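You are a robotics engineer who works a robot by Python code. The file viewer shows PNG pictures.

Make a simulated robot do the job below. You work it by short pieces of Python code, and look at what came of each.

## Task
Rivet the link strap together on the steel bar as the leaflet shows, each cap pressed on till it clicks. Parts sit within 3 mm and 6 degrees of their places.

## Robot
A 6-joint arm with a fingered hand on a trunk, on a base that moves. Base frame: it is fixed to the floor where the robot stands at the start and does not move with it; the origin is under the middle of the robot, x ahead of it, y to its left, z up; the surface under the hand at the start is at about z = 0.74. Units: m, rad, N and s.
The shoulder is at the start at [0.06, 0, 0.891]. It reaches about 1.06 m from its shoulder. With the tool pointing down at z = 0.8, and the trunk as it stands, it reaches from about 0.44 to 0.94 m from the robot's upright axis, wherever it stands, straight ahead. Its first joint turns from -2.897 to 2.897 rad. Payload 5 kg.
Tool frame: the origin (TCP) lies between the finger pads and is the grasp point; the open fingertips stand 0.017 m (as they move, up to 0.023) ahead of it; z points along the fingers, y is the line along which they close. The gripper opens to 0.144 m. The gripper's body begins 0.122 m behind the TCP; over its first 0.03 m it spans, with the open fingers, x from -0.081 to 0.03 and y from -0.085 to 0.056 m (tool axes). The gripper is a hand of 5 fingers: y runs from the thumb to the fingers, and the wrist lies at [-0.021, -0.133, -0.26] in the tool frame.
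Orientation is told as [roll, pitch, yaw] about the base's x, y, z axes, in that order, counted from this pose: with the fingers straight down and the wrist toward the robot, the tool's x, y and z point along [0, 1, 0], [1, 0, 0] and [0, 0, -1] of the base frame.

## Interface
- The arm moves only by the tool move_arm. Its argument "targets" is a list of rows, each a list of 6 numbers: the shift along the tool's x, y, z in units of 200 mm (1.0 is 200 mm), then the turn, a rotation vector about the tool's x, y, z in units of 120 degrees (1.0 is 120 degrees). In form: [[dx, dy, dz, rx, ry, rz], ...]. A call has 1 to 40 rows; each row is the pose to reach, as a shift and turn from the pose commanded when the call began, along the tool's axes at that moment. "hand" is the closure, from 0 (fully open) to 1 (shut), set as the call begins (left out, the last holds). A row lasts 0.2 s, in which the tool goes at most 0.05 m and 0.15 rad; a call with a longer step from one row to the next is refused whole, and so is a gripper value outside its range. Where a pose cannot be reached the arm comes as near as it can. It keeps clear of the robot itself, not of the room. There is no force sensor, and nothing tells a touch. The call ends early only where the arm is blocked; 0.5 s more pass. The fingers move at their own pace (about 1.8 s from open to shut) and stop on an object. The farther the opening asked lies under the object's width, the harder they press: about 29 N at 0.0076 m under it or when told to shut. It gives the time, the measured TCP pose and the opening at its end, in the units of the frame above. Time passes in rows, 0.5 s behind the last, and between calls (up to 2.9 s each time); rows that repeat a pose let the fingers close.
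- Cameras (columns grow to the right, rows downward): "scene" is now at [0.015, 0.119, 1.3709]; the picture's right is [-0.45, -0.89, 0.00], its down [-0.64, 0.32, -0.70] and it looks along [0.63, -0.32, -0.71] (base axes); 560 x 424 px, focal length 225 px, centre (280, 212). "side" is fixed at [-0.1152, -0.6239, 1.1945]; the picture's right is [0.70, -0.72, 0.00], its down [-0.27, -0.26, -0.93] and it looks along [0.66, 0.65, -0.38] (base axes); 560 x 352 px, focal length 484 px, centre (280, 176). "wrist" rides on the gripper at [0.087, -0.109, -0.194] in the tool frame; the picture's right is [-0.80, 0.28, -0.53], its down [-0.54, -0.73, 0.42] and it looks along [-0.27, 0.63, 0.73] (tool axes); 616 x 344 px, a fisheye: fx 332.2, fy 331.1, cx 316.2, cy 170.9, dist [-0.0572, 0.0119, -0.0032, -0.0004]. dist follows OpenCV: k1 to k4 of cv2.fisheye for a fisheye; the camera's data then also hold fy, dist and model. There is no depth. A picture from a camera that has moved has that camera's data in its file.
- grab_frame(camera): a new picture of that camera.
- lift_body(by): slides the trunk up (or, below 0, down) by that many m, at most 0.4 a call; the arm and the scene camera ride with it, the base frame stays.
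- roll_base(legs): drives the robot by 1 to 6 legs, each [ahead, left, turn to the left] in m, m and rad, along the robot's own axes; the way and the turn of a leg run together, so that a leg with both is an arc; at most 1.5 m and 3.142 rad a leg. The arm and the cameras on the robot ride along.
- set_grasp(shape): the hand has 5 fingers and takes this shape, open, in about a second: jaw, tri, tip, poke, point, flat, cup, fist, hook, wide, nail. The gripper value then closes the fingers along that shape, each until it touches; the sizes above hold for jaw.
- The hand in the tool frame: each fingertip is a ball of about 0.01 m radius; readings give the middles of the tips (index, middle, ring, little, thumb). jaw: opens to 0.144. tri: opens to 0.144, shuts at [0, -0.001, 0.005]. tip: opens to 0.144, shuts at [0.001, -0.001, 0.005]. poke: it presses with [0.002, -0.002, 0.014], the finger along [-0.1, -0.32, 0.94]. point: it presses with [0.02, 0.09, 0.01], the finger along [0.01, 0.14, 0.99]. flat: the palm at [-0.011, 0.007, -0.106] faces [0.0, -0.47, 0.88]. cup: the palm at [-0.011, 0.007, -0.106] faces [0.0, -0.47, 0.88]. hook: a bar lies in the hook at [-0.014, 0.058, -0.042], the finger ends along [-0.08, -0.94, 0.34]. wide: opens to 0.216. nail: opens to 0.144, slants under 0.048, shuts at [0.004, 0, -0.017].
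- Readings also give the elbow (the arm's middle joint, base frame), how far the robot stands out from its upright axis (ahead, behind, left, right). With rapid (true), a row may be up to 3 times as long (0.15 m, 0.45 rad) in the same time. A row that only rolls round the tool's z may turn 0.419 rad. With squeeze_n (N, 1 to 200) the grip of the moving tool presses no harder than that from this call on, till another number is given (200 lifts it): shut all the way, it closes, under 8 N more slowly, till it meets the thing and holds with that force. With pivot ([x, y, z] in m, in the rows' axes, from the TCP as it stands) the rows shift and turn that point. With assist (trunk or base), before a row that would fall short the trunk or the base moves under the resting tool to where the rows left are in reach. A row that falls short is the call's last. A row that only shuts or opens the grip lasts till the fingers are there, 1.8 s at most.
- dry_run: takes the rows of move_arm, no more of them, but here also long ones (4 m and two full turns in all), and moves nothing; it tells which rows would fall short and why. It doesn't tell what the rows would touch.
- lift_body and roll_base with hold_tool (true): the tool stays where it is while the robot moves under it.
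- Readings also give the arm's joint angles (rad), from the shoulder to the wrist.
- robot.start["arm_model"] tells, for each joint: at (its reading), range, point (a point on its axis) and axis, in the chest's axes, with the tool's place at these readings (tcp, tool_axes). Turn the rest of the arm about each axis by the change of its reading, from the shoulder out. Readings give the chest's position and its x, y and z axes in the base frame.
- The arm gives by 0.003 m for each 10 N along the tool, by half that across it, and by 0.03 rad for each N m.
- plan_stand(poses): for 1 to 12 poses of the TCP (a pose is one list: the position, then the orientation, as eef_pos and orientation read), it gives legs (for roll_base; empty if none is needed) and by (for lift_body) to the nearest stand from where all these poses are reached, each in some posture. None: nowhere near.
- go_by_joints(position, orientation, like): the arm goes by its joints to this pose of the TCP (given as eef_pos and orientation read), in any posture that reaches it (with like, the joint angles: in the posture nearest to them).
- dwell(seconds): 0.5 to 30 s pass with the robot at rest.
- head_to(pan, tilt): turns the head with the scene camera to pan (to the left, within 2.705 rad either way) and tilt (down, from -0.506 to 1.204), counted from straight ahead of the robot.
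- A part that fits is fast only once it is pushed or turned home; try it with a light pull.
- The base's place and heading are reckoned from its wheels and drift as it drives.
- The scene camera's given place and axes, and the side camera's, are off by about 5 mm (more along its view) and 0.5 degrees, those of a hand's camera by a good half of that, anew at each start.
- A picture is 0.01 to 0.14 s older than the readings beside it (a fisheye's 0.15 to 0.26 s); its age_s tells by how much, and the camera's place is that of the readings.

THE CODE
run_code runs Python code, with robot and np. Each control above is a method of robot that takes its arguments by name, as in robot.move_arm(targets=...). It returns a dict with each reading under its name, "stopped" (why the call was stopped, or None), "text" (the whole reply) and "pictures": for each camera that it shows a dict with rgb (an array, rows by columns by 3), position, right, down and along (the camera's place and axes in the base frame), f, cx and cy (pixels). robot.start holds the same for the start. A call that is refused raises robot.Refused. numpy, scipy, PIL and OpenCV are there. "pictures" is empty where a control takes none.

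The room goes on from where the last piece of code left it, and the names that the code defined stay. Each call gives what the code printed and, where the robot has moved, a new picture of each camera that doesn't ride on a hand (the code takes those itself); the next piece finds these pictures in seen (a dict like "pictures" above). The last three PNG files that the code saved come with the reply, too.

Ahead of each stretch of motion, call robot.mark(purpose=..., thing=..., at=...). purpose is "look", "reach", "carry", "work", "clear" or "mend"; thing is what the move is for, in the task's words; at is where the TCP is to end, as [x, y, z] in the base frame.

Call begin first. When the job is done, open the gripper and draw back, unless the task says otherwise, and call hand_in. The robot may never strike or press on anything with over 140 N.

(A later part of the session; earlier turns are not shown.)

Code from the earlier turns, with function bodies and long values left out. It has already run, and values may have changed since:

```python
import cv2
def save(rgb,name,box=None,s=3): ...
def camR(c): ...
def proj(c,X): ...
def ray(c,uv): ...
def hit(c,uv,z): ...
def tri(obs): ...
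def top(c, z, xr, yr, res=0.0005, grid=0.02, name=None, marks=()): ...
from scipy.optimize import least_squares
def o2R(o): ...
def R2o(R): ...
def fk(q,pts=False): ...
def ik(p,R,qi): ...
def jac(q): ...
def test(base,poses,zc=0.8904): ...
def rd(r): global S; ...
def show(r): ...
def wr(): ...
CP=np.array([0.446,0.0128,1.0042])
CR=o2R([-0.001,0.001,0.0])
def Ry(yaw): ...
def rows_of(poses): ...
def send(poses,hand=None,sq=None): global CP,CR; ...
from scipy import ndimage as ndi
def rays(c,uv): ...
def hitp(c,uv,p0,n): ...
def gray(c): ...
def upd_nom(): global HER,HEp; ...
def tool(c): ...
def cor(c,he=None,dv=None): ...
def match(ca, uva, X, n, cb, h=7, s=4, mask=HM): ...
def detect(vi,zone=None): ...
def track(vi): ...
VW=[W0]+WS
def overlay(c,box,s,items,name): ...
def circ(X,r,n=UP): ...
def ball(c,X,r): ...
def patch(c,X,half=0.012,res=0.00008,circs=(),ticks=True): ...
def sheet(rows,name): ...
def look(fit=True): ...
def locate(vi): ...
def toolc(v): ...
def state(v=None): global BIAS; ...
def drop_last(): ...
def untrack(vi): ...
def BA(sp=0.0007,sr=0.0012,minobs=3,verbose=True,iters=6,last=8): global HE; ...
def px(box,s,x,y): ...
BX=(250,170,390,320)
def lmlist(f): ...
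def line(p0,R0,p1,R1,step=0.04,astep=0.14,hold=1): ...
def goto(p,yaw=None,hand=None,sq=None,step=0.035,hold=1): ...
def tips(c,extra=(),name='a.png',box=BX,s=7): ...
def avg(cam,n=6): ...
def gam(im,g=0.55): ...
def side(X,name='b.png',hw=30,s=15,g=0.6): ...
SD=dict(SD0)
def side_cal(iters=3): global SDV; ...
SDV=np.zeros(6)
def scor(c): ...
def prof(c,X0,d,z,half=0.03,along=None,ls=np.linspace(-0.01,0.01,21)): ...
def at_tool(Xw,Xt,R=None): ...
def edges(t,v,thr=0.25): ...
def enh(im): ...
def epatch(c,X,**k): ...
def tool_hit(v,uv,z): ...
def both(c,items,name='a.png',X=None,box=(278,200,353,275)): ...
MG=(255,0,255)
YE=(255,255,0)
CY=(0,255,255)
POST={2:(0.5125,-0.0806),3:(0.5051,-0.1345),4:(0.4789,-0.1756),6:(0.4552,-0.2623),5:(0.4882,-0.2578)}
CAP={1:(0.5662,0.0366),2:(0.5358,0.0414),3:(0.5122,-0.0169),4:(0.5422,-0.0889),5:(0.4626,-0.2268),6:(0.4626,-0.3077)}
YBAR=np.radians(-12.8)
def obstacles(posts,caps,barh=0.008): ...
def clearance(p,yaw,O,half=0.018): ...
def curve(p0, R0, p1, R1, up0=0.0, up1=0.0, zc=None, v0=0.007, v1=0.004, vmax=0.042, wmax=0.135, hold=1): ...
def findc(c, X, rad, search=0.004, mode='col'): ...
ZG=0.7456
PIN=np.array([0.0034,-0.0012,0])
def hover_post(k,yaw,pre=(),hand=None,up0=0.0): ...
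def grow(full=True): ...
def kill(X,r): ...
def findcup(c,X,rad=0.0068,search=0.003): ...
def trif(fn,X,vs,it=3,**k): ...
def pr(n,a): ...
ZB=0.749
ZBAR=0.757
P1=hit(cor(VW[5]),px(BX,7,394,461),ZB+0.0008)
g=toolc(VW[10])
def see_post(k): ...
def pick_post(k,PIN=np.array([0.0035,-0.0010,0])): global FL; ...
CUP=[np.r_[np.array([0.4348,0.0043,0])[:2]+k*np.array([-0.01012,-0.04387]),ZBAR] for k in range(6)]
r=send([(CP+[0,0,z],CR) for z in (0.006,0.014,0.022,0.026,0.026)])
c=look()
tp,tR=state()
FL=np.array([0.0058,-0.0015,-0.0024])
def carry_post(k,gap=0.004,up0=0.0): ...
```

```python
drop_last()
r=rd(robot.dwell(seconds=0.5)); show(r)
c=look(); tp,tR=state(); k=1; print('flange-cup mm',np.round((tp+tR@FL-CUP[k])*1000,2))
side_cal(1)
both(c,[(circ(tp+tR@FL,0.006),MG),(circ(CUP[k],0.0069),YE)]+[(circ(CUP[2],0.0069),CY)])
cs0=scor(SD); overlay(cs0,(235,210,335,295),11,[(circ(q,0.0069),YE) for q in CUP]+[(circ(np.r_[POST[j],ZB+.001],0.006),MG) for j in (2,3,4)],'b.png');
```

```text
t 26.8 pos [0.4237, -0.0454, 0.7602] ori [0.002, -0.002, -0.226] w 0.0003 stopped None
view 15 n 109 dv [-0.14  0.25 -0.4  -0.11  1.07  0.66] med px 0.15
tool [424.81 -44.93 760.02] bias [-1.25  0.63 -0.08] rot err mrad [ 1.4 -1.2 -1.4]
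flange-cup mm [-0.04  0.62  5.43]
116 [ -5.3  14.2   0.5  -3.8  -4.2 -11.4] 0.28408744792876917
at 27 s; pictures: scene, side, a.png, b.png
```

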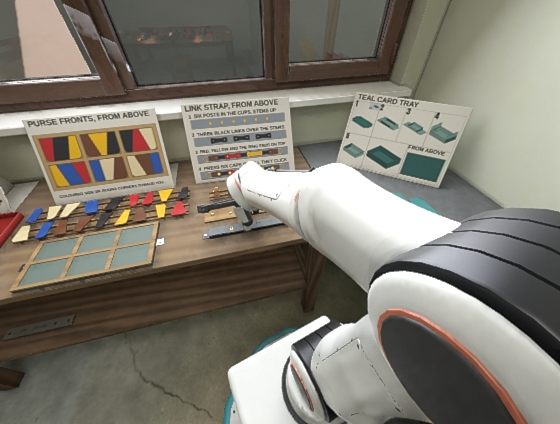

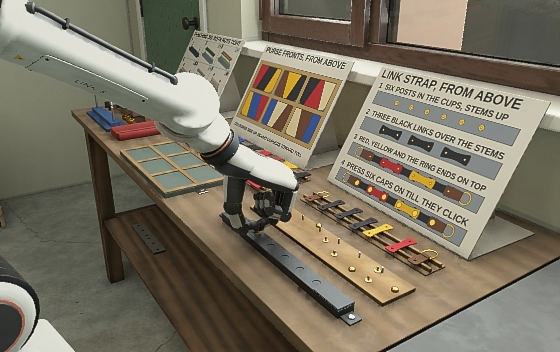

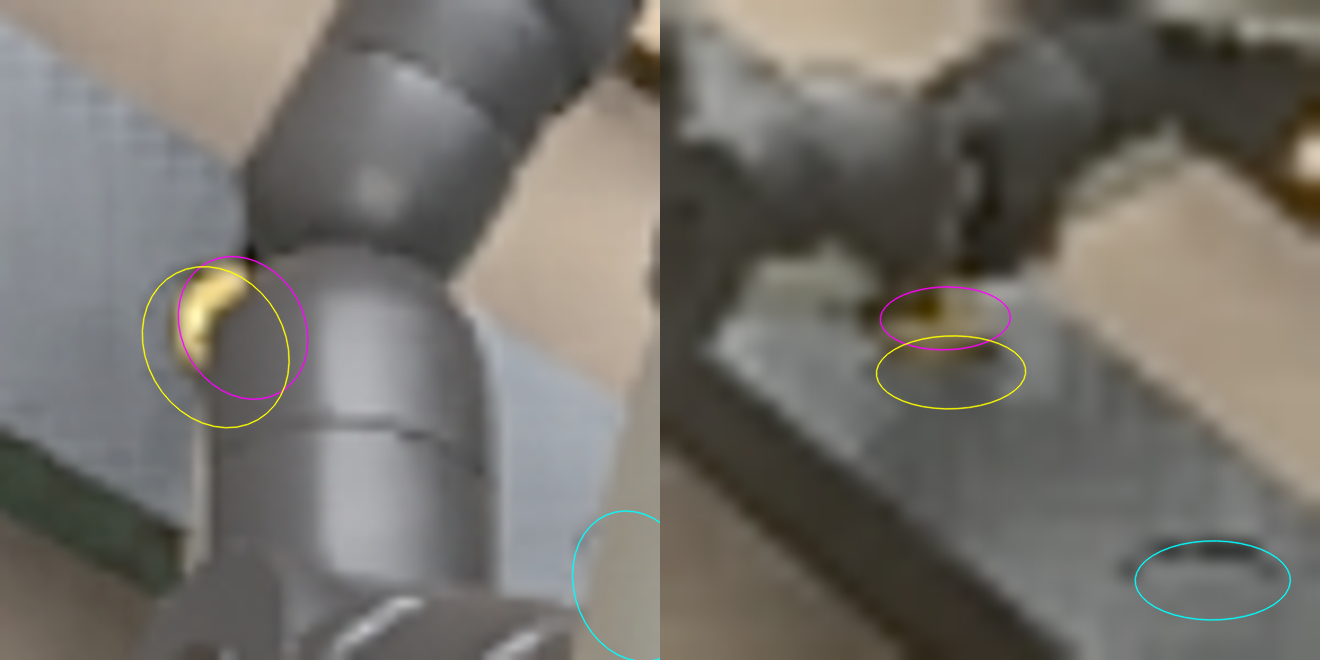

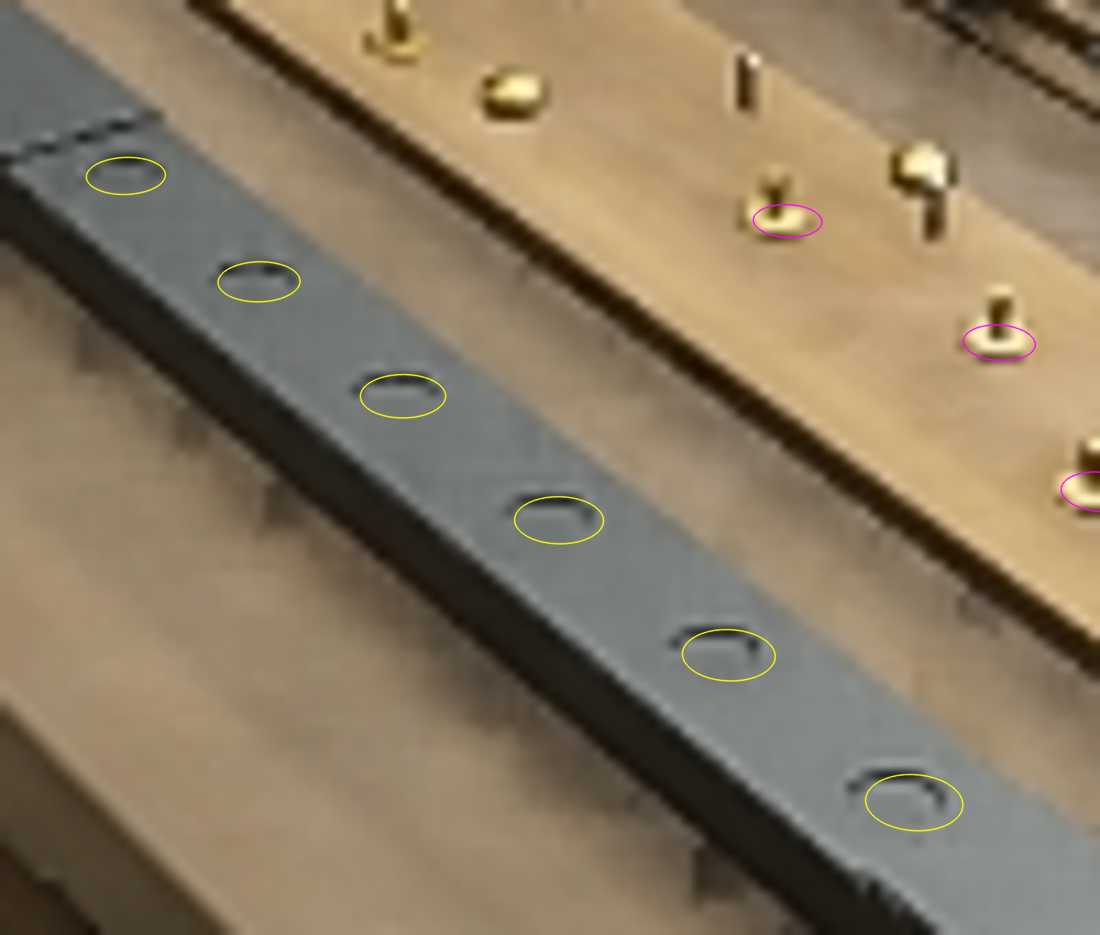

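```python
def set_post(k,dz=-0.0003):
    tp,tR=toolc(VW[-1]); d=CUP[k]+[0,0,dz]-(tp+tR@FL); p=CP+d
    send([(CP+d*[1,1,0.55],CR),(p,CR)])
def release(hand=0.91):
    return [(CP+[0,0,z],CR) for z in (0,0.002,0.008)]
FL=np.array([0.0058,-0.0015,-0.0014])
set_post(1)
robot.mark(purpose='clear',thing='post 2',at=[float(CP[0]),float(CP[1]),0.78])
send([(CP,CR)],hand=0.91)
def hover_post(k,yaw,up0=0.014):
    R=Ry(np.radians(yaw)); X=np.r_[POST[k],ZG]; tgt=X-R@PIN
    robot.mark(purpose='reach',thing='post %d'%k,at=[float(x) for x in tgt])
    tgt=tgt+[0,0,0.028]-R@np.array([0.003,0,0])
    send(curve(CP,CR,tgt,R,up0=up0,zc=0.785,v0=0.005,hold=2))
hover_post(3,-8)
c=look(); grow(); tp,tR=state(); see_post(3); save(c['rgb'],'a.png',None,2)
side(CUP[1],'c.png');
```

```text
t 27.5 cmd [ 0.4261 -0.0462  0.7554] meas-cmd mm [-1.3  0.2  0.8] ori [0.002, -0.002, -0.226] cmd [ 0.     0.    -0.223] w 0.0003  
t 29.0 cmd [ 0.4261 -0.0462  0.7554] meas-cmd mm [-1.   0.5  0.3] ori [0.002, -0.002, -0.226] cmd [ 0.     0.    -0.223] w 0.0131  
t 31.2 cmd [ 0.5054 -0.141   0.7736] meas-cmd mm [-1.  -2.2  0.7] ori [0.005, 0.002, -0.138] cmd [ 0.    0.   -0.14] w 0.0132  
view 16 n 87 dv [ 0.7  -0.01 -0.19  0.26 -0.07 -0.77] med px 0.19
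HE [ 0.66 -0.57  0.03  2.51  1.05  0.01] sd [0.54 0.64 1.18 1.67 1.61 2.05] 456
15 142 [-0.29  0.39 -0.47 -0.06  0.34  0.53] med 0.053
16 150 [ 0.64 -0.07  0.34  0.52  0.9  -1.06] med 0.045
tool [ 503.94 -142.83  773.05] bias [-1.46 -1.82 -0.55] rot err mrad [3.8 3.9 1. ]
post 3 [ 504.8 -135.   750.5] moved [-0.3 -0.5]
at 31 s; pictures: scene, side, b.png, a.png, c.png
```

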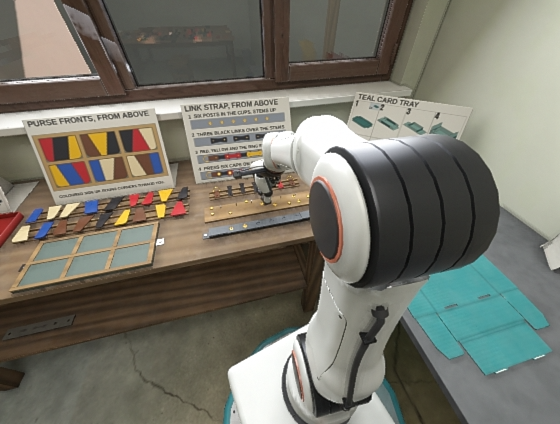

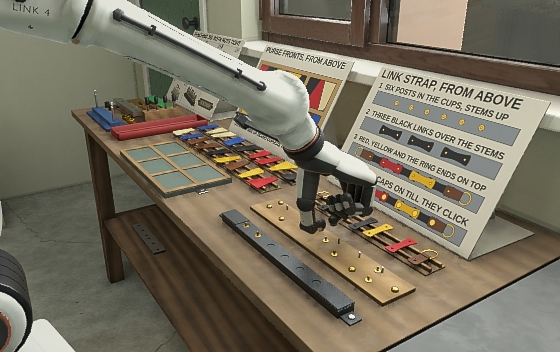

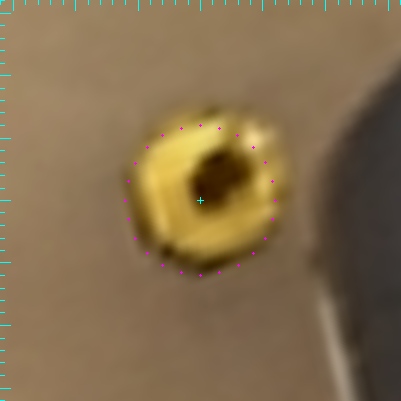

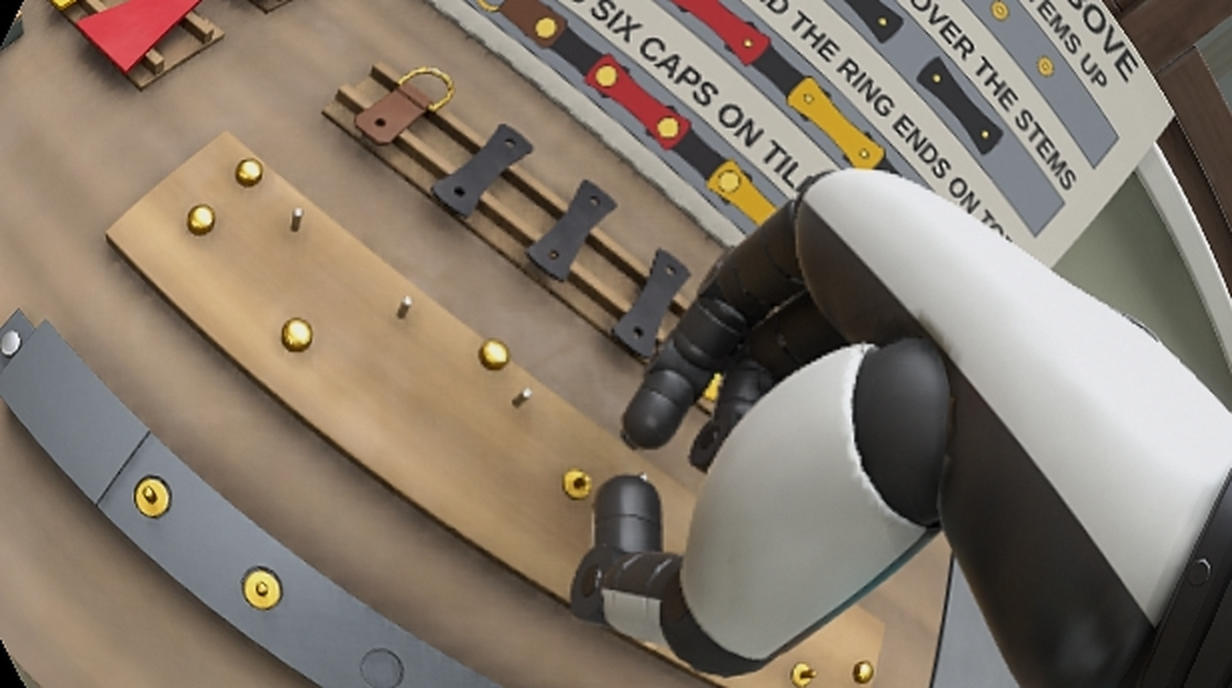

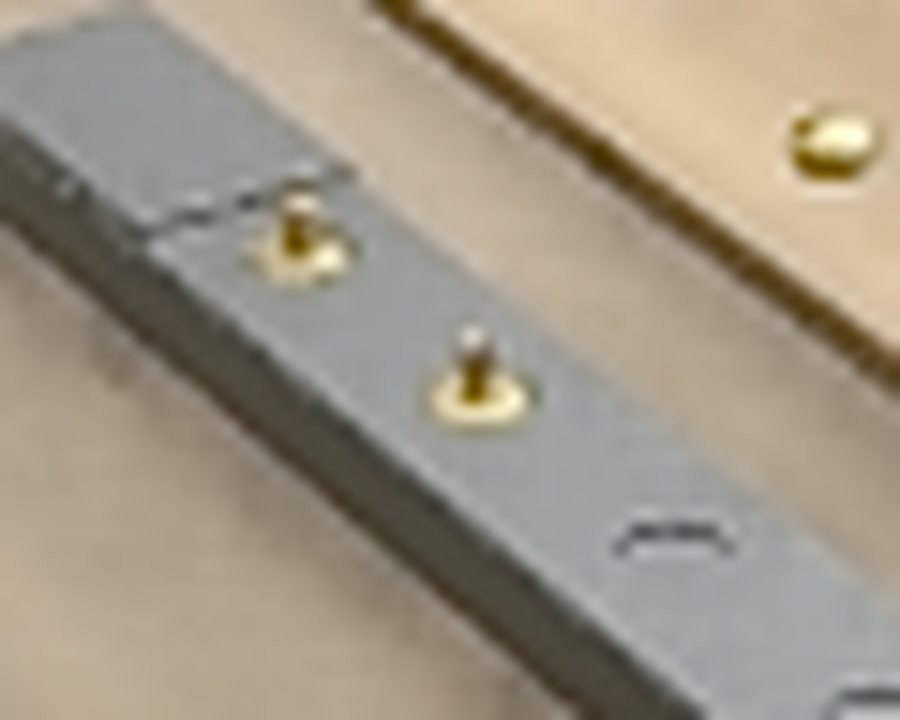

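```python
def findy(c,X,rad,search=0.004):
    res=0.0001; n=int((rad+search+0.003)/res); a=np.arange(n,-n-1,-1)*res
    Y,XX=np.meshgrid(X[1]+a,X[0]+a); uv=proj(c,np.stack([XX,Y,np.full_like(Y,X[2])],-1)).astype(np.float32)
    im=cv2.remap(c['rgb'].astype(np.float32),uv[...,0],uv[...,1],cv2.INTER_CUBIC)
    F=im[...,1]+0.5*(im[...,1]-im[...,2])
    k=int(search/res); I,Jx=np.meshgrid(np.arange(-k,k+1),np.arange(-k,k+1),indexing='ij'); sc=np.zeros(I.shape)
    def smp(A,r,t): return ndi.map_coordinates(A,[n+I+r/res*np.sin(t),n+Jx+r/res*np.cos(t)],order=1)
    for t in np.linspace(0,2*np.pi,48,endpoint=False):
        d=smp(F,rad-0.0005,t)-smp(F,rad+0.0005,t); sc+=np.sign(d)*np.sqrt(np.abs(d))
    sc=ndi.gaussian_filter(sc,2); i,j=np.unravel_index(sc.argmax(),sc.shape)
    return np.array([X[0]-(i-k)*res,X[1]-(j-k)*res,X[2]])
row=[]
for v,X in [(5,P1),(12,np.r_[POST[2],0]),(16,np.r_[POST[3],0])]:
    X=findy(cor(VW[v]),np.r_[X[:2],ZB+0.0015],0.0058); print(np.round(X*1000,2)); row.append(patch(cor(VW[v]),X,circs=[0.006]))
row2=[]
for k in (0,1):
    X=findy(cor(VW[16]),CUP[k],0.0058); print('in cup',k+1,np.round(X*1000,2),np.round((X-CUP[k])*1000,2)); row2.append(patch(cor(VW[16]),CUP[k],circs=[0.0068]))
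X=findcup(cor(VW[16]),CUP[2]); print('cup3',np.round(X*1000,2),np.round((X-CUP[2])*1000,2)); row2.append(epatch(cor(VW[16]),CUP[2],circs=[0.0068]))
sheet([row,row2],'a.png')
pr('cup2',trif(findcup,CUP[1],(1,2,12))); pr('cup3',trif(findcup,CUP[2],(12,16)))
pr('post in cup1',trif(findy,CUP[0],(11,12,14,16),rad=0.0058))
pr('P1',trif(findy,np.r_[P1[:2],0.7505],(1,2,3,5),rad=0.0058))
pr('P2',trif(findy,np.r_[POST[2],0.7505],(1,2,12),rad=0.0058))
for k in (1,2,3): pr('cap%d'%k,trif(findc,np.r_[CAP[k],0.751],(2,9,11,12,16),rad=0.0065))
```

```text
[514.83  14.07 750.5 ]
[512.3 -81.2 750.5]
[ 506.1 -135.8  750.5]
in cup 1 [434.7   4.5 757. ] [-0.1  0.2  0. ]
in cup 2 [424.38 -39.57 757.  ] [-0.3  0.   0. ]
cup3 [414.46 -83.04 757.  ] [-0.1  0.4  0. ]
cup2 [424.71 -39.63 756.51] 0.23
cup3 [414.51 -83.25 756.93] 0.29
post in cup1 [434.75   4.36 756.89] 0.21
P1 [513.9   15.28 752.53] 0.27
P2 [512.04 -80.9  751.04] 0.28
cap1 [565.19  36.77 750.23] 0.27
cap2 [535.18  41.46 750.08] 0.41
cap3 [512.   -16.51 750.11] 0.46
at 31 s; pictures: a.png
```

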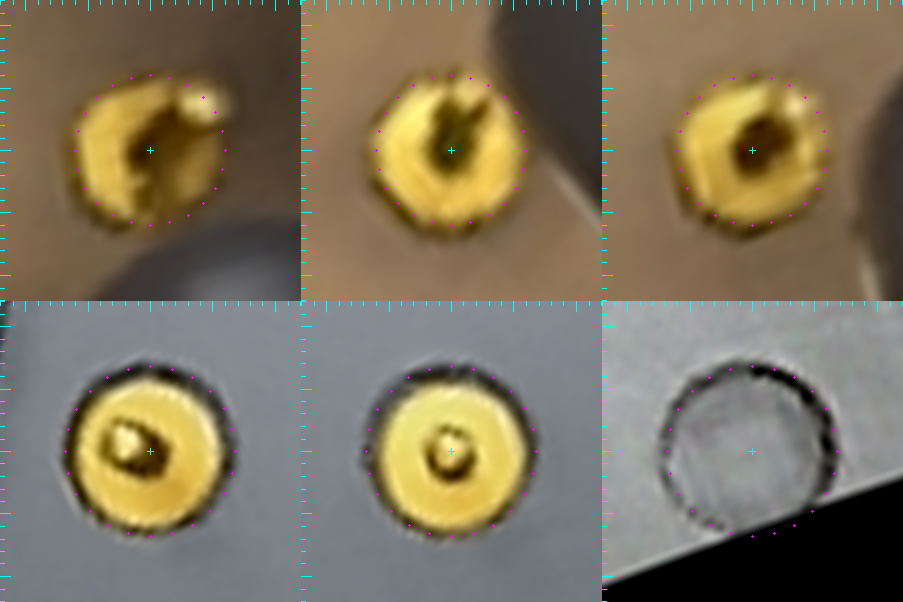

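```python
CUP=[np.r_[np.array([0.4348,0.0044])+k*np.array([-0.01015,-0.04384]),ZBAR] for k in range(6)]
YBAR=np.radians(-13.04); EX=np.array([np.cos(YBAR),np.sin(YBAR),0]); EY=np.array([-np.sin(YBAR),np.cos(YBAR),0])
def see_post(k):
    c=VW[-1]; cc=cor(c); X=findy(cc,np.r_[POST[k],ZB+0.0015],0.0058); print('post',k,np.round(X*1000,2),'moved',np.round((X[:2]-POST[k])*1000,2)); POST[k]=tuple(X[:2])
    sheet([[patch(cc,X,0.016,0.00008,circs=[0.006])]],'b.png'); return X
see_post(3)
ZG=0.7440
pick_post(3,np.array([0.0032,-0.0010,0]))
```

```text
post 3 [ 506.1 -135.8  750.5] moved [ 1.3 -0.8]
tool [ 503.94 -142.83  773.05] bias [-1.46 -1.82 -0.55] rot err mrad [3.8 3.9 1. ]
t 32.2 cmd [ 0.5081 -0.1373  0.7445] meas-cmd mm [-0.2 -1.4 -1.6] ori [0.003, 0.004, -0.137] cmd [ 0.    0.   -0.14] w 0.0132  
t 33.3 cmd [ 0.5081 -0.1373  0.7445] meas-cmd mm [ 0.3 -1.4 -1.1] ori [0.003, 0.002, -0.138] cmd [ 0.    0.   -0.14] w 0.0009  
[0.0055, 0.0081, -0.0168] [0.0027, -0.0117, -0.0192]
view 17 n 110 dv [ 0.3   0.34  0.08  1.1   0.16 -0.41] med px 0.07
tool [ 507.45 -138.7   744.27] bias [-0.66 -1.41 -0.28] rot err mrad [2.2 1.8 0.5]
post in tool [ 2.69 -1.75 -5.52]
at 33 s; pictures: scene, side, b.png, a.png
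```

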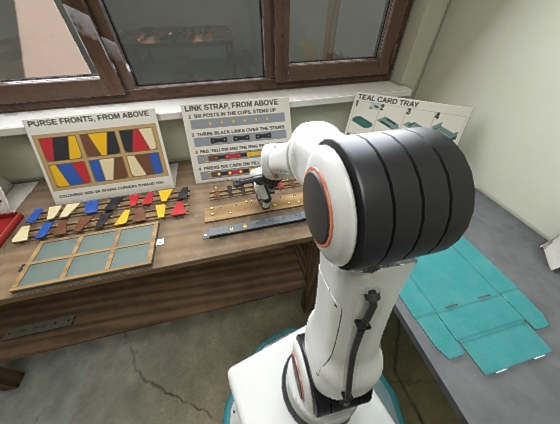

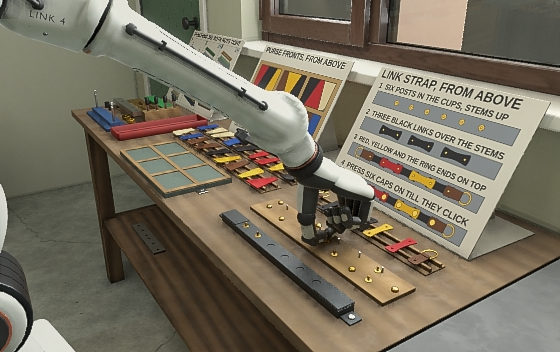

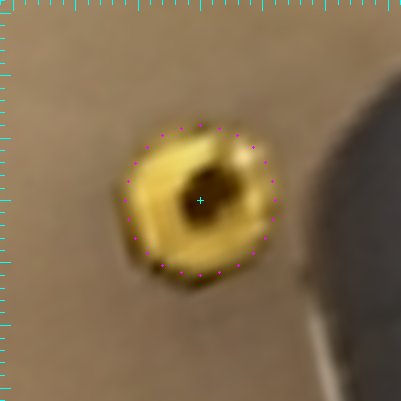

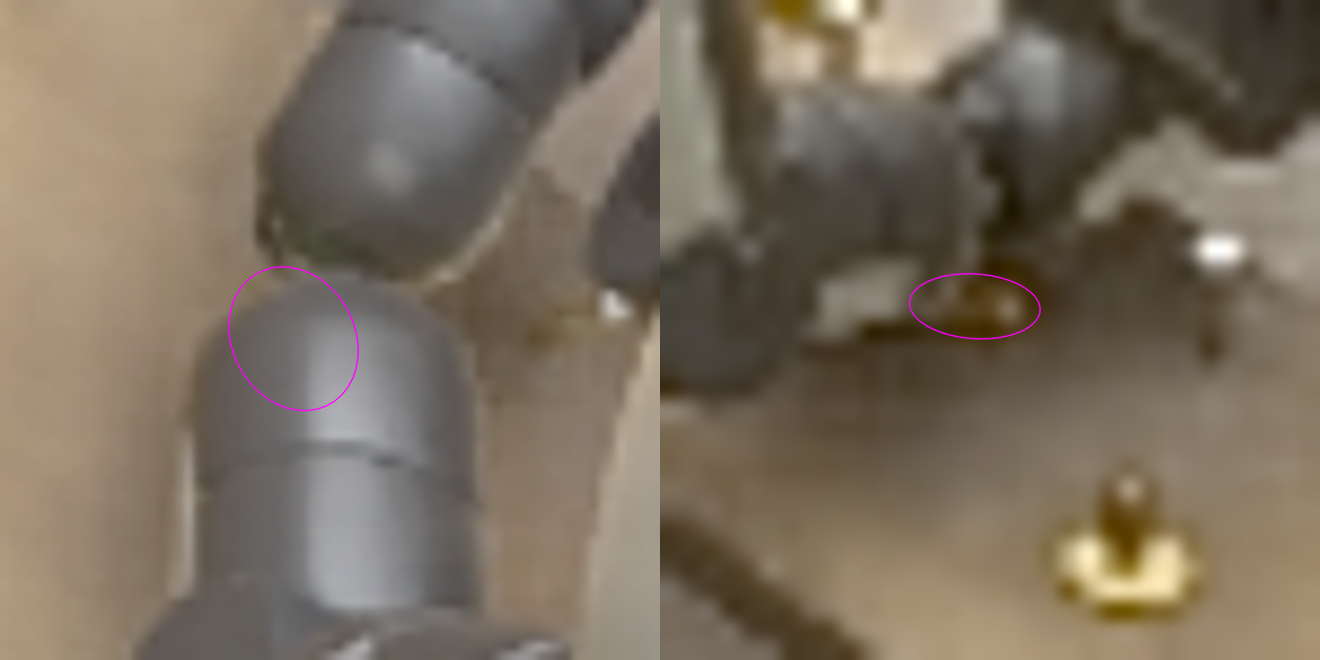

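```python
def settled_look():
    c=look()
    if np.abs(c['dv'][:3]).max()>0.0017:
        drop_last(); rd(robot.dwell(seconds=0.5)); c=look()
    return c
def carry_post(k,name,gap=0.003):
    R=Ry(YBAR); tgt=CUP[k]+[0,0,0.0008+gap]-R@FL
    robot.mark(purpose='carry',thing=name,at=[float(x) for x in tgt-[0,0,gap+.001]])
    pre=[(CP+[0,0,z],CR) for z in (0.006,0.014)]
    send(pre+curve(pre[-1][0],CR,tgt-np.array([-0.0012,0,0.0]),R,up0=0.006,up1=0.012,zc=0.785,v0=0.010,hold=2))
    c=settled_look(); tp,tR=state(); print('flange-cup mm',np.round((tp+tR@FL-CUP[k])*1000,2), S['fingertips'][0],S['fingertips'][4])
    both(c,[(circ(tp+tR@FL,0.006),MG),(circ(CUP[k],0.0069),YE),(circ(CUP[k-1],0.0069),CY)])
# side camera from round parts
def side_fit():
    global SDV
    X=[];U=[]
    c0=scor(SD)
    for Xw,u in SIDEPTS: X.append(Xw);U.append(u)
    X=np.array(X);U=np.array(U)
    f=lambda d:np.r_[((proj(cor(SD,np.zeros(6),d),X)-U)/0.25).ravel(),d/np.r_[[.007]*3,[.01]*3]]
    rr=least_squares(f,SDV,loss='soft_l1',x_scale=1e-3); SDV=rr.x; print(np.round(SDV*1000,1),np.round(rr.fun[:-6]*.25,2))
b1=(235,210); b0=(215,190)
SIDEPTS=[(CUP[0],px(b1,11,124,175)),(CUP[1],px(b1,11,256,282)),(CUP[2],px(b1,11,396,394)),(CUP[3],px(b1,11,549,517)),(CUP[4],px(b1,11,717,649)),(CUP[5],px(b1,11,899,795)),
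 (np.r_[0.5145,0.0147,ZB+.001],px(b1,11,397,44)),(np.r_[0.5123,-0.0812,ZB+.001],px(b1,11,778,220)),(np.r_[0.5061,-0.1358,ZB+.001],px(b1,11,999,342)),
 (np.r_[0.5652,0.0368,ZB+.002],px(b0,10,658,125)),(np.r_[0.5352,0.0415,ZB+.002],px(b0,10,543,163)),(np.r_[0.512,-0.0165,ZB+.002],px(b0,10,665,286))]
side_fit()
carry_post(2,'post 3')
```

```text
[-4.3  6.5  6.9 -2.2  3.  -8.1] [-0.04 -0.05 -0.13 -0.21  0.01 -0.06  0.04 -0.05 -0.07  0.13 -0.07  0.14  0.33 -0.01  0.1  -0.2   0.07 -0.34 -0.17  0.24  0.    0.17  0.02  0.16]
t 35.7 cmd [ 0.4168 -0.0863  0.7553] meas-cmd mm [-0.9  1.6  0.1] ori [0.002, -0.001, -0.226] cmd [ 0.     0.    -0.228] w 0.0001  
view 18 n 76 dv [-0.02  0.18  0.22 -0.01 -0.51 -0.67] med px 0.1
tool [416.18 -85.06 754.91] bias [-0.63  1.24 -0.37] rot err mrad [ 1.3  0.6 -1. ]
flange-cup mm [0.58 1.23 3.43] [0.0067, 0.0084, -0.0156] [0.0033, -0.0112, -0.0177]
at 36 s; pictures: scene, side, a.png
```

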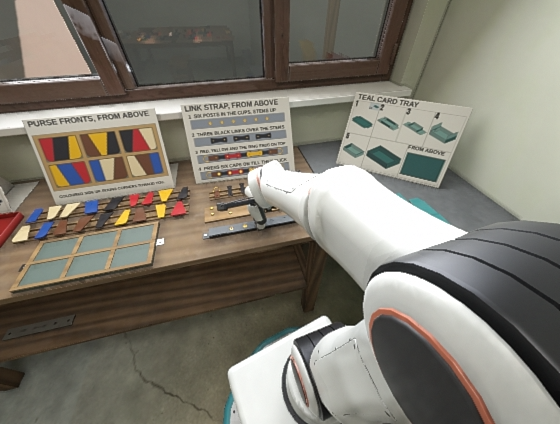

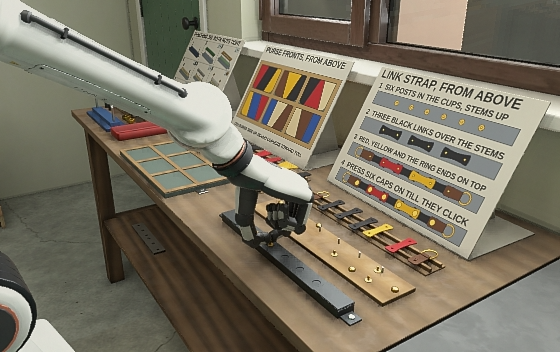

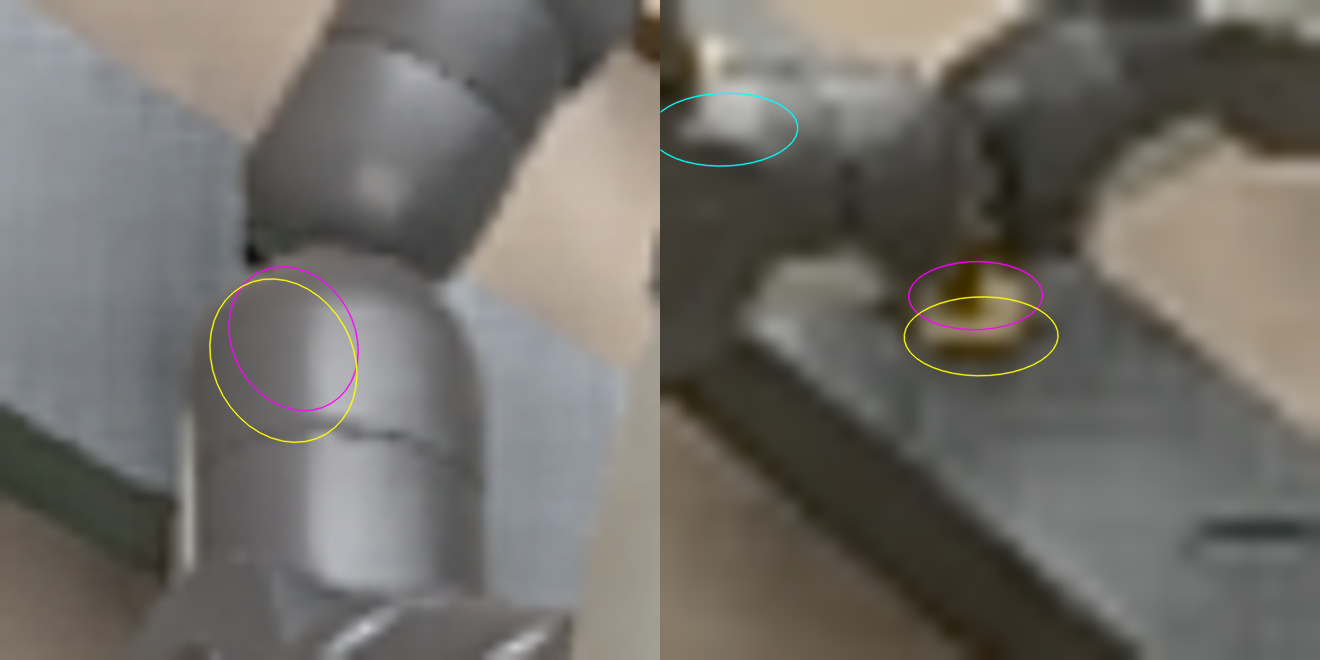

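```python
FL=np.array([0.0026,-0.0018,-0.0042])
def put_post(k,name):
    set_post(k)
    robot.mark(purpose='clear',thing=name,at=[float(CP[0]),float(CP[1]),0.775])
    send([(CP,CR)],hand=0.91)
def check_cups(ks,name='c.png'):
    cc=cor(VW[-1]); cs=scor(avg('side',4)); row=[];row2=[]
    for k in ks:
        row.append(patch(cc,CUP[k],circs=[0.0068])); u=proj(cs,CUP[k]).astype(int)
        row2.append(cv2.resize(overlay(cs,(u[0]-8,u[1]-9,u[0]+8,u[1]+7),19,[(circ(CUP[k],0.0068),YE)],None),(301,301)))
    sheet([row,row2],name)
put_post(2,'post 3')
hover_post(4,-15)
c=settled_look(); grow(); tp,tR=state(); see_post(4); save(c['rgb'],'a.png',None,2)
check_cups([0,1,2,3])
```

```text
t 37.2 cmd [ 0.4163 -0.0875  0.7529] meas-cmd mm [ 1.7 -0.  -0.3] ori [0.002, -0.003, -0.226] cmd [ 0.     0.    -0.228] w 0.0001  
t 38.7 cmd [ 0.4163 -0.0875  0.7529] meas-cmd mm [-1.5  0.6 -1.7] ori [0.002, -0.001, -0.226] cmd [ 0.     0.    -0.228] w 0.0134  
t 40.8 cmd [ 0.4784 -0.1821  0.772 ] meas-cmd mm [-0.8  0.5 -0.1] ori [0.0, 0.0, -0.261] cmd [ 0.     0.    -0.262] w 0.0135  
view 19 n 70 dv [ 0.18  0.53  0.07  3.21 -0.65  0.11] med px 0.18
HE [ 0.63 -0.79 -0.27  3.45  0.91 -0.21] sd [0.51 0.58 1.08 1.44 1.42 1.74] 556
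18 149 [-0.27 -0.12  0.2  -0.16 -0.62 -0.07] med 0.057
19 172 [ 0.22  0.55  0.25  2.22  0.19 -0.42] med 0.058
tool [ 477.71 -181.78  770.08] bias [-0.69  0.31 -1.92] rot err mrad [ 0.5  1.2 -1.1]
post 4 [ 478.4 -176.9  750.5] moved [-0.5 -1.3]
at 41 s; pictures: scene, side, b.png, a.png, c.png
```

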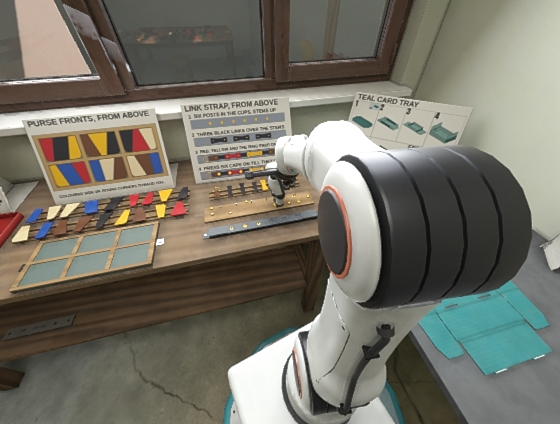

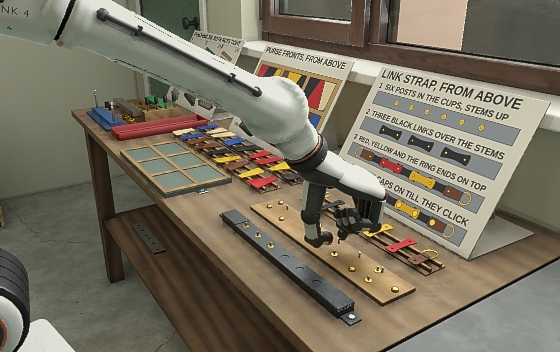

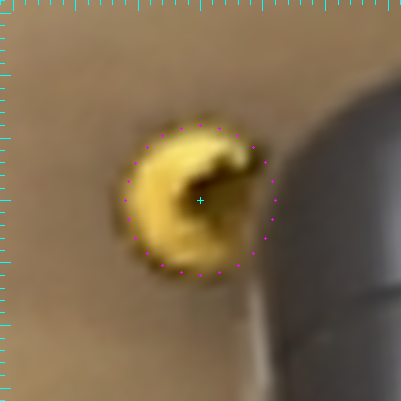

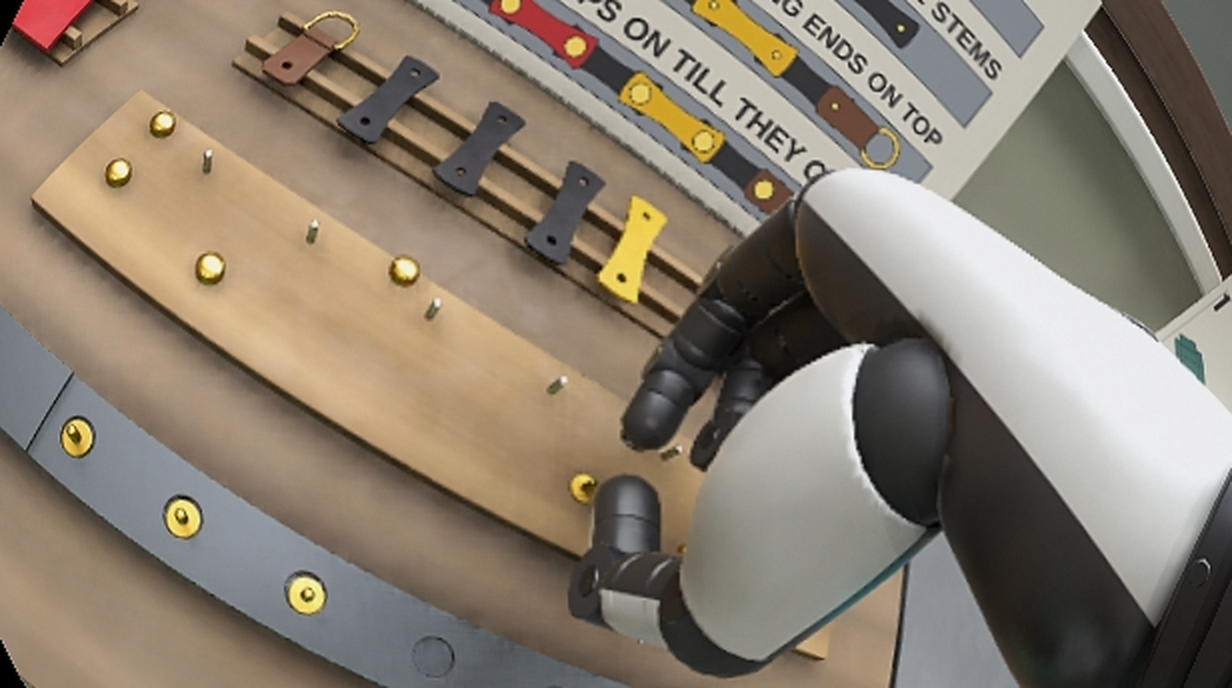

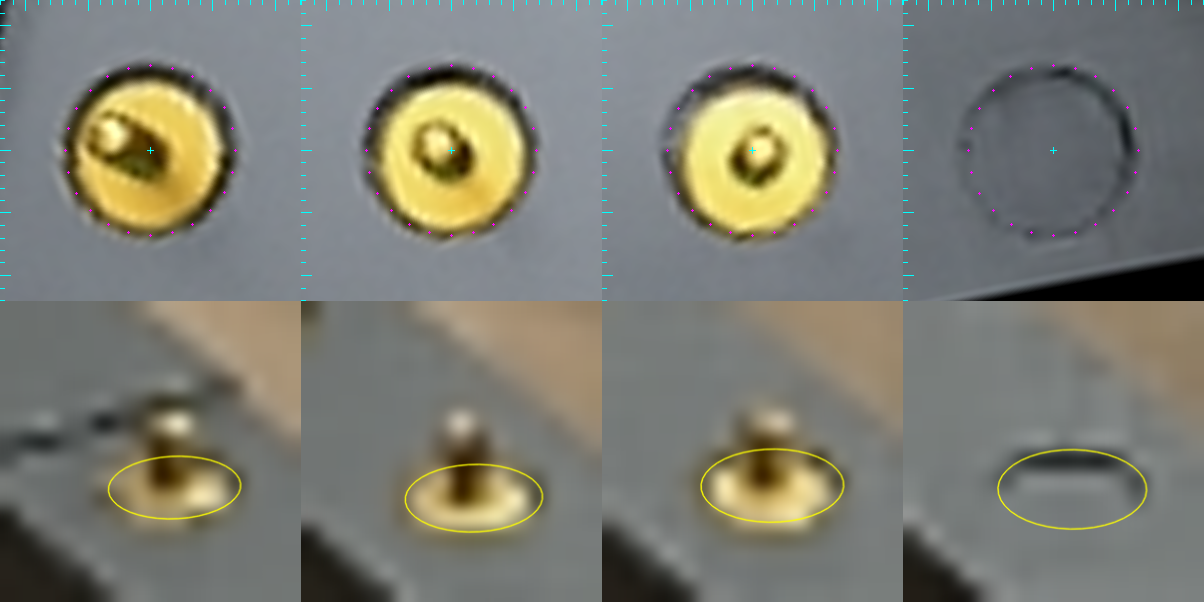

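```python
pr('post in cup1',trif(findy,CUP[0],(11,12,14,16,19),rad=0.0058)); pr('post in cup2',trif(findy,CUP[1],(16,19),rad=0.0058))
X=findcup(cor(VW[-1]),CUP[3]); print(np.round((X-CUP[3])*1000,2)); CUP[3]=X
ZG=0.7443
def pick_post(k,PIN=np.array([0.0034,-0.0010,0])):
    global FL
    tp,tR=state(); tgt=np.r_[POST[k],ZG]-tR@PIN; tgt[2]=ZG
    send(curve(CP,CR,tgt-BIAS,CR,up1=0.010,zc=CP[2]-0.008,v0=0.01,hold=0))
    r=send([(CP,CR)],hand=1.0,sq=5); print(r['fingertips'][0],r['fingertips'][4])
    c=look(); tp,tR=state(); FL=tR.T@(np.r_[POST[k],ZB+0.0008]-tp); print('post in tool',np.round(FL*1000,2))
    kill(POST[k],0.012); FL[2]=max(FL[2],-0.0042)
pick_post(4)
carry_post(3,'post 4')
```

```text
post in cup1 [434.6    4.42 757.  ] 0.15
post in cup2 [424.04 -39.66 758.52] 0.0
[-0.2  0.5  0. ]
tool [ 477.71 -181.78  770.08] bias [-0.69  0.31 -1.92] rot err mrad [ 0.5  1.2 -1.1]
t 41.9 cmd [ 0.4792 -0.1808  0.7462] meas-cmd mm [-0.4 -0.3 -0.4] ori [-0.002, -0.002, -0.261] cmd [ 0.     0.    -0.262] w 0.0135  
t 43.0 cmd [ 0.4792 -0.1808  0.7462] meas-cmd mm [-0.1 -1.  -1.3] ori [-0.002, -0.002, -0.261] cmd [ 0.     0.    -0.262] w 0.0002  
[0.0047, 0.0089, -0.016] [0.0028, -0.0112, -0.0178]
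view 20 n 102 dv [-1.26  0.57  1.08 -1.59 -3.2   0.01] med px 0.13
tool [ 478.89 -181.81  744.95] bias [-0.28 -1.05 -1.26] rot err mrad [-1.8 -2.4 -1.3]
post in tool [ 4.61 -1.74 -4.86]
t 45.1 cmd [ 0.406  -0.1315  0.7566] meas-cmd mm [ 0.8 -0.1 -1.5] ori [-0.004, 0.0, -0.224] cmd [ 0.     0.    -0.228] w 0.0002  
view 21 n 92 dv [-1.22 -0.01  0.22 -1.03 -0.61  0.34] med px 0.1
tool [ 405.5  -131.07  755.96] bias [-0.51  0.43 -0.64] rot err mrad [-2.3  2.2  2.1]
flange-cup mm [0.69 0.44 3.15] [0.0051, 0.0083, -0.0147] [0.0031, -0.0105, -0.0177]
at 45 s; pictures: scene, side, a.png
```

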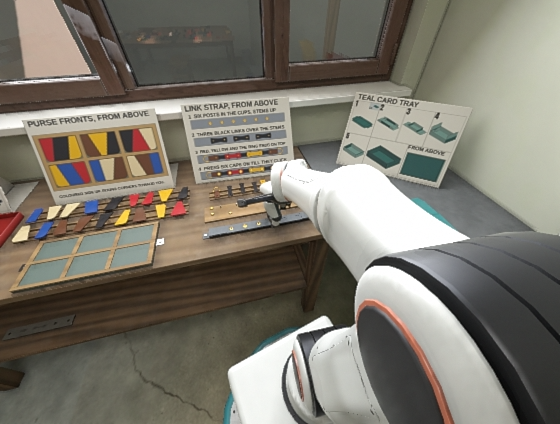

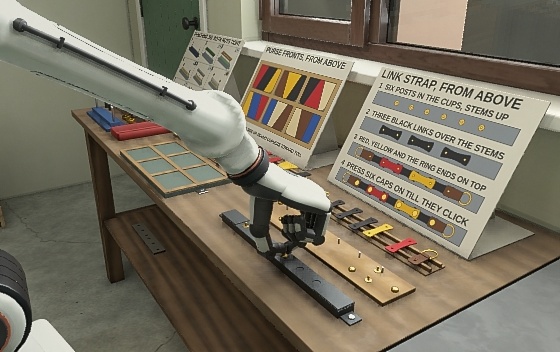

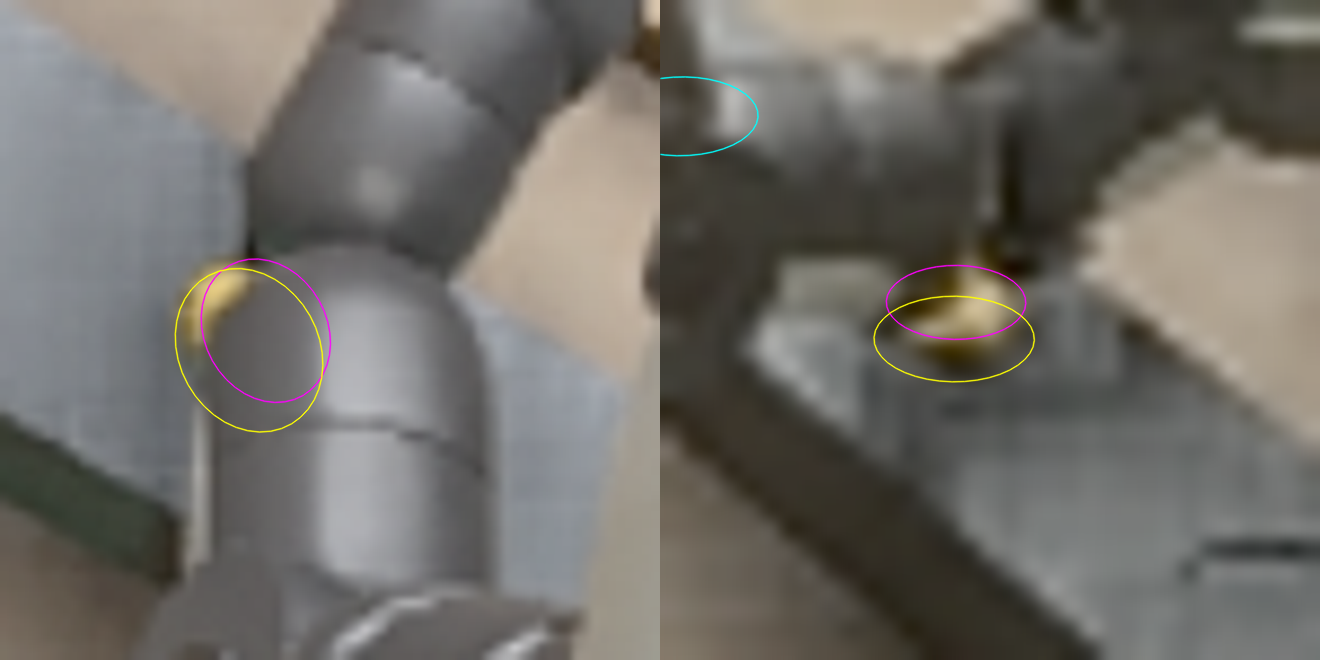

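```python
FL=np.array([0.0050,-0.0016,-0.0029])
put_post(3,'post 4')
hover_post(6,-47)
c=settled_look(); grow(); tp,tR=state(); see_post(6); save(c['rgb'],'a.png',None,2)
check_cups([2,3,4,5])
```

```text
t 45.8 cmd [ 0.4051 -0.1323  0.7544] meas-cmd mm [-0.4 -0.4 -0.7] ori [-0.004, 0.0, -0.224] cmd [ 0.     0.    -0.228] w 0.0002  
t 47.3 cmd [ 0.4051 -0.1323  0.7544] meas-cmd mm [-0.4 -0.3 -0.8] ori [-0.004, 0.0, -0.224] cmd [ 0.     0.    -0.228] w 0.0119  
t 49.8 cmd [ 0.4513 -0.2675  0.7723] meas-cmd mm [ 1.2  1.1 -1.8] ori [0.001, 0.001, -0.823] cmd [ 0.    0.   -0.82] w 0.0123  
view 22 n 29 dv [-1.73  0.05  0.66 -0.01 -0.57 -0.45] med px 0.49
view 22 n 31 dv [-2.1   0.16  0.28  0.19 -0.28  0.08] med px 0.54
HE [1.26 0.01 0.83 1.27 3.48 1.41] sd [0.47 0.51 0.92 1.23 1.19 1.43] 617
21 141 [-0.8  -0.12 -0.12 -1.15 -0.59  0.31] med 0.081
22 79 [-1.12 -0.04  0.41  0.67  0.41 -0.69] med 0.168
tool [ 451.35 -266.07  770.41] bias [ 0.01  1.48 -1.89] rot err mrad [ 3.3  1.7 -1.6]
post 6 [ 454.9 -264.9  750.5] moved [-0.3 -2.6]
at 50 s; pictures: scene, side, b.png, a.png, c.png
```

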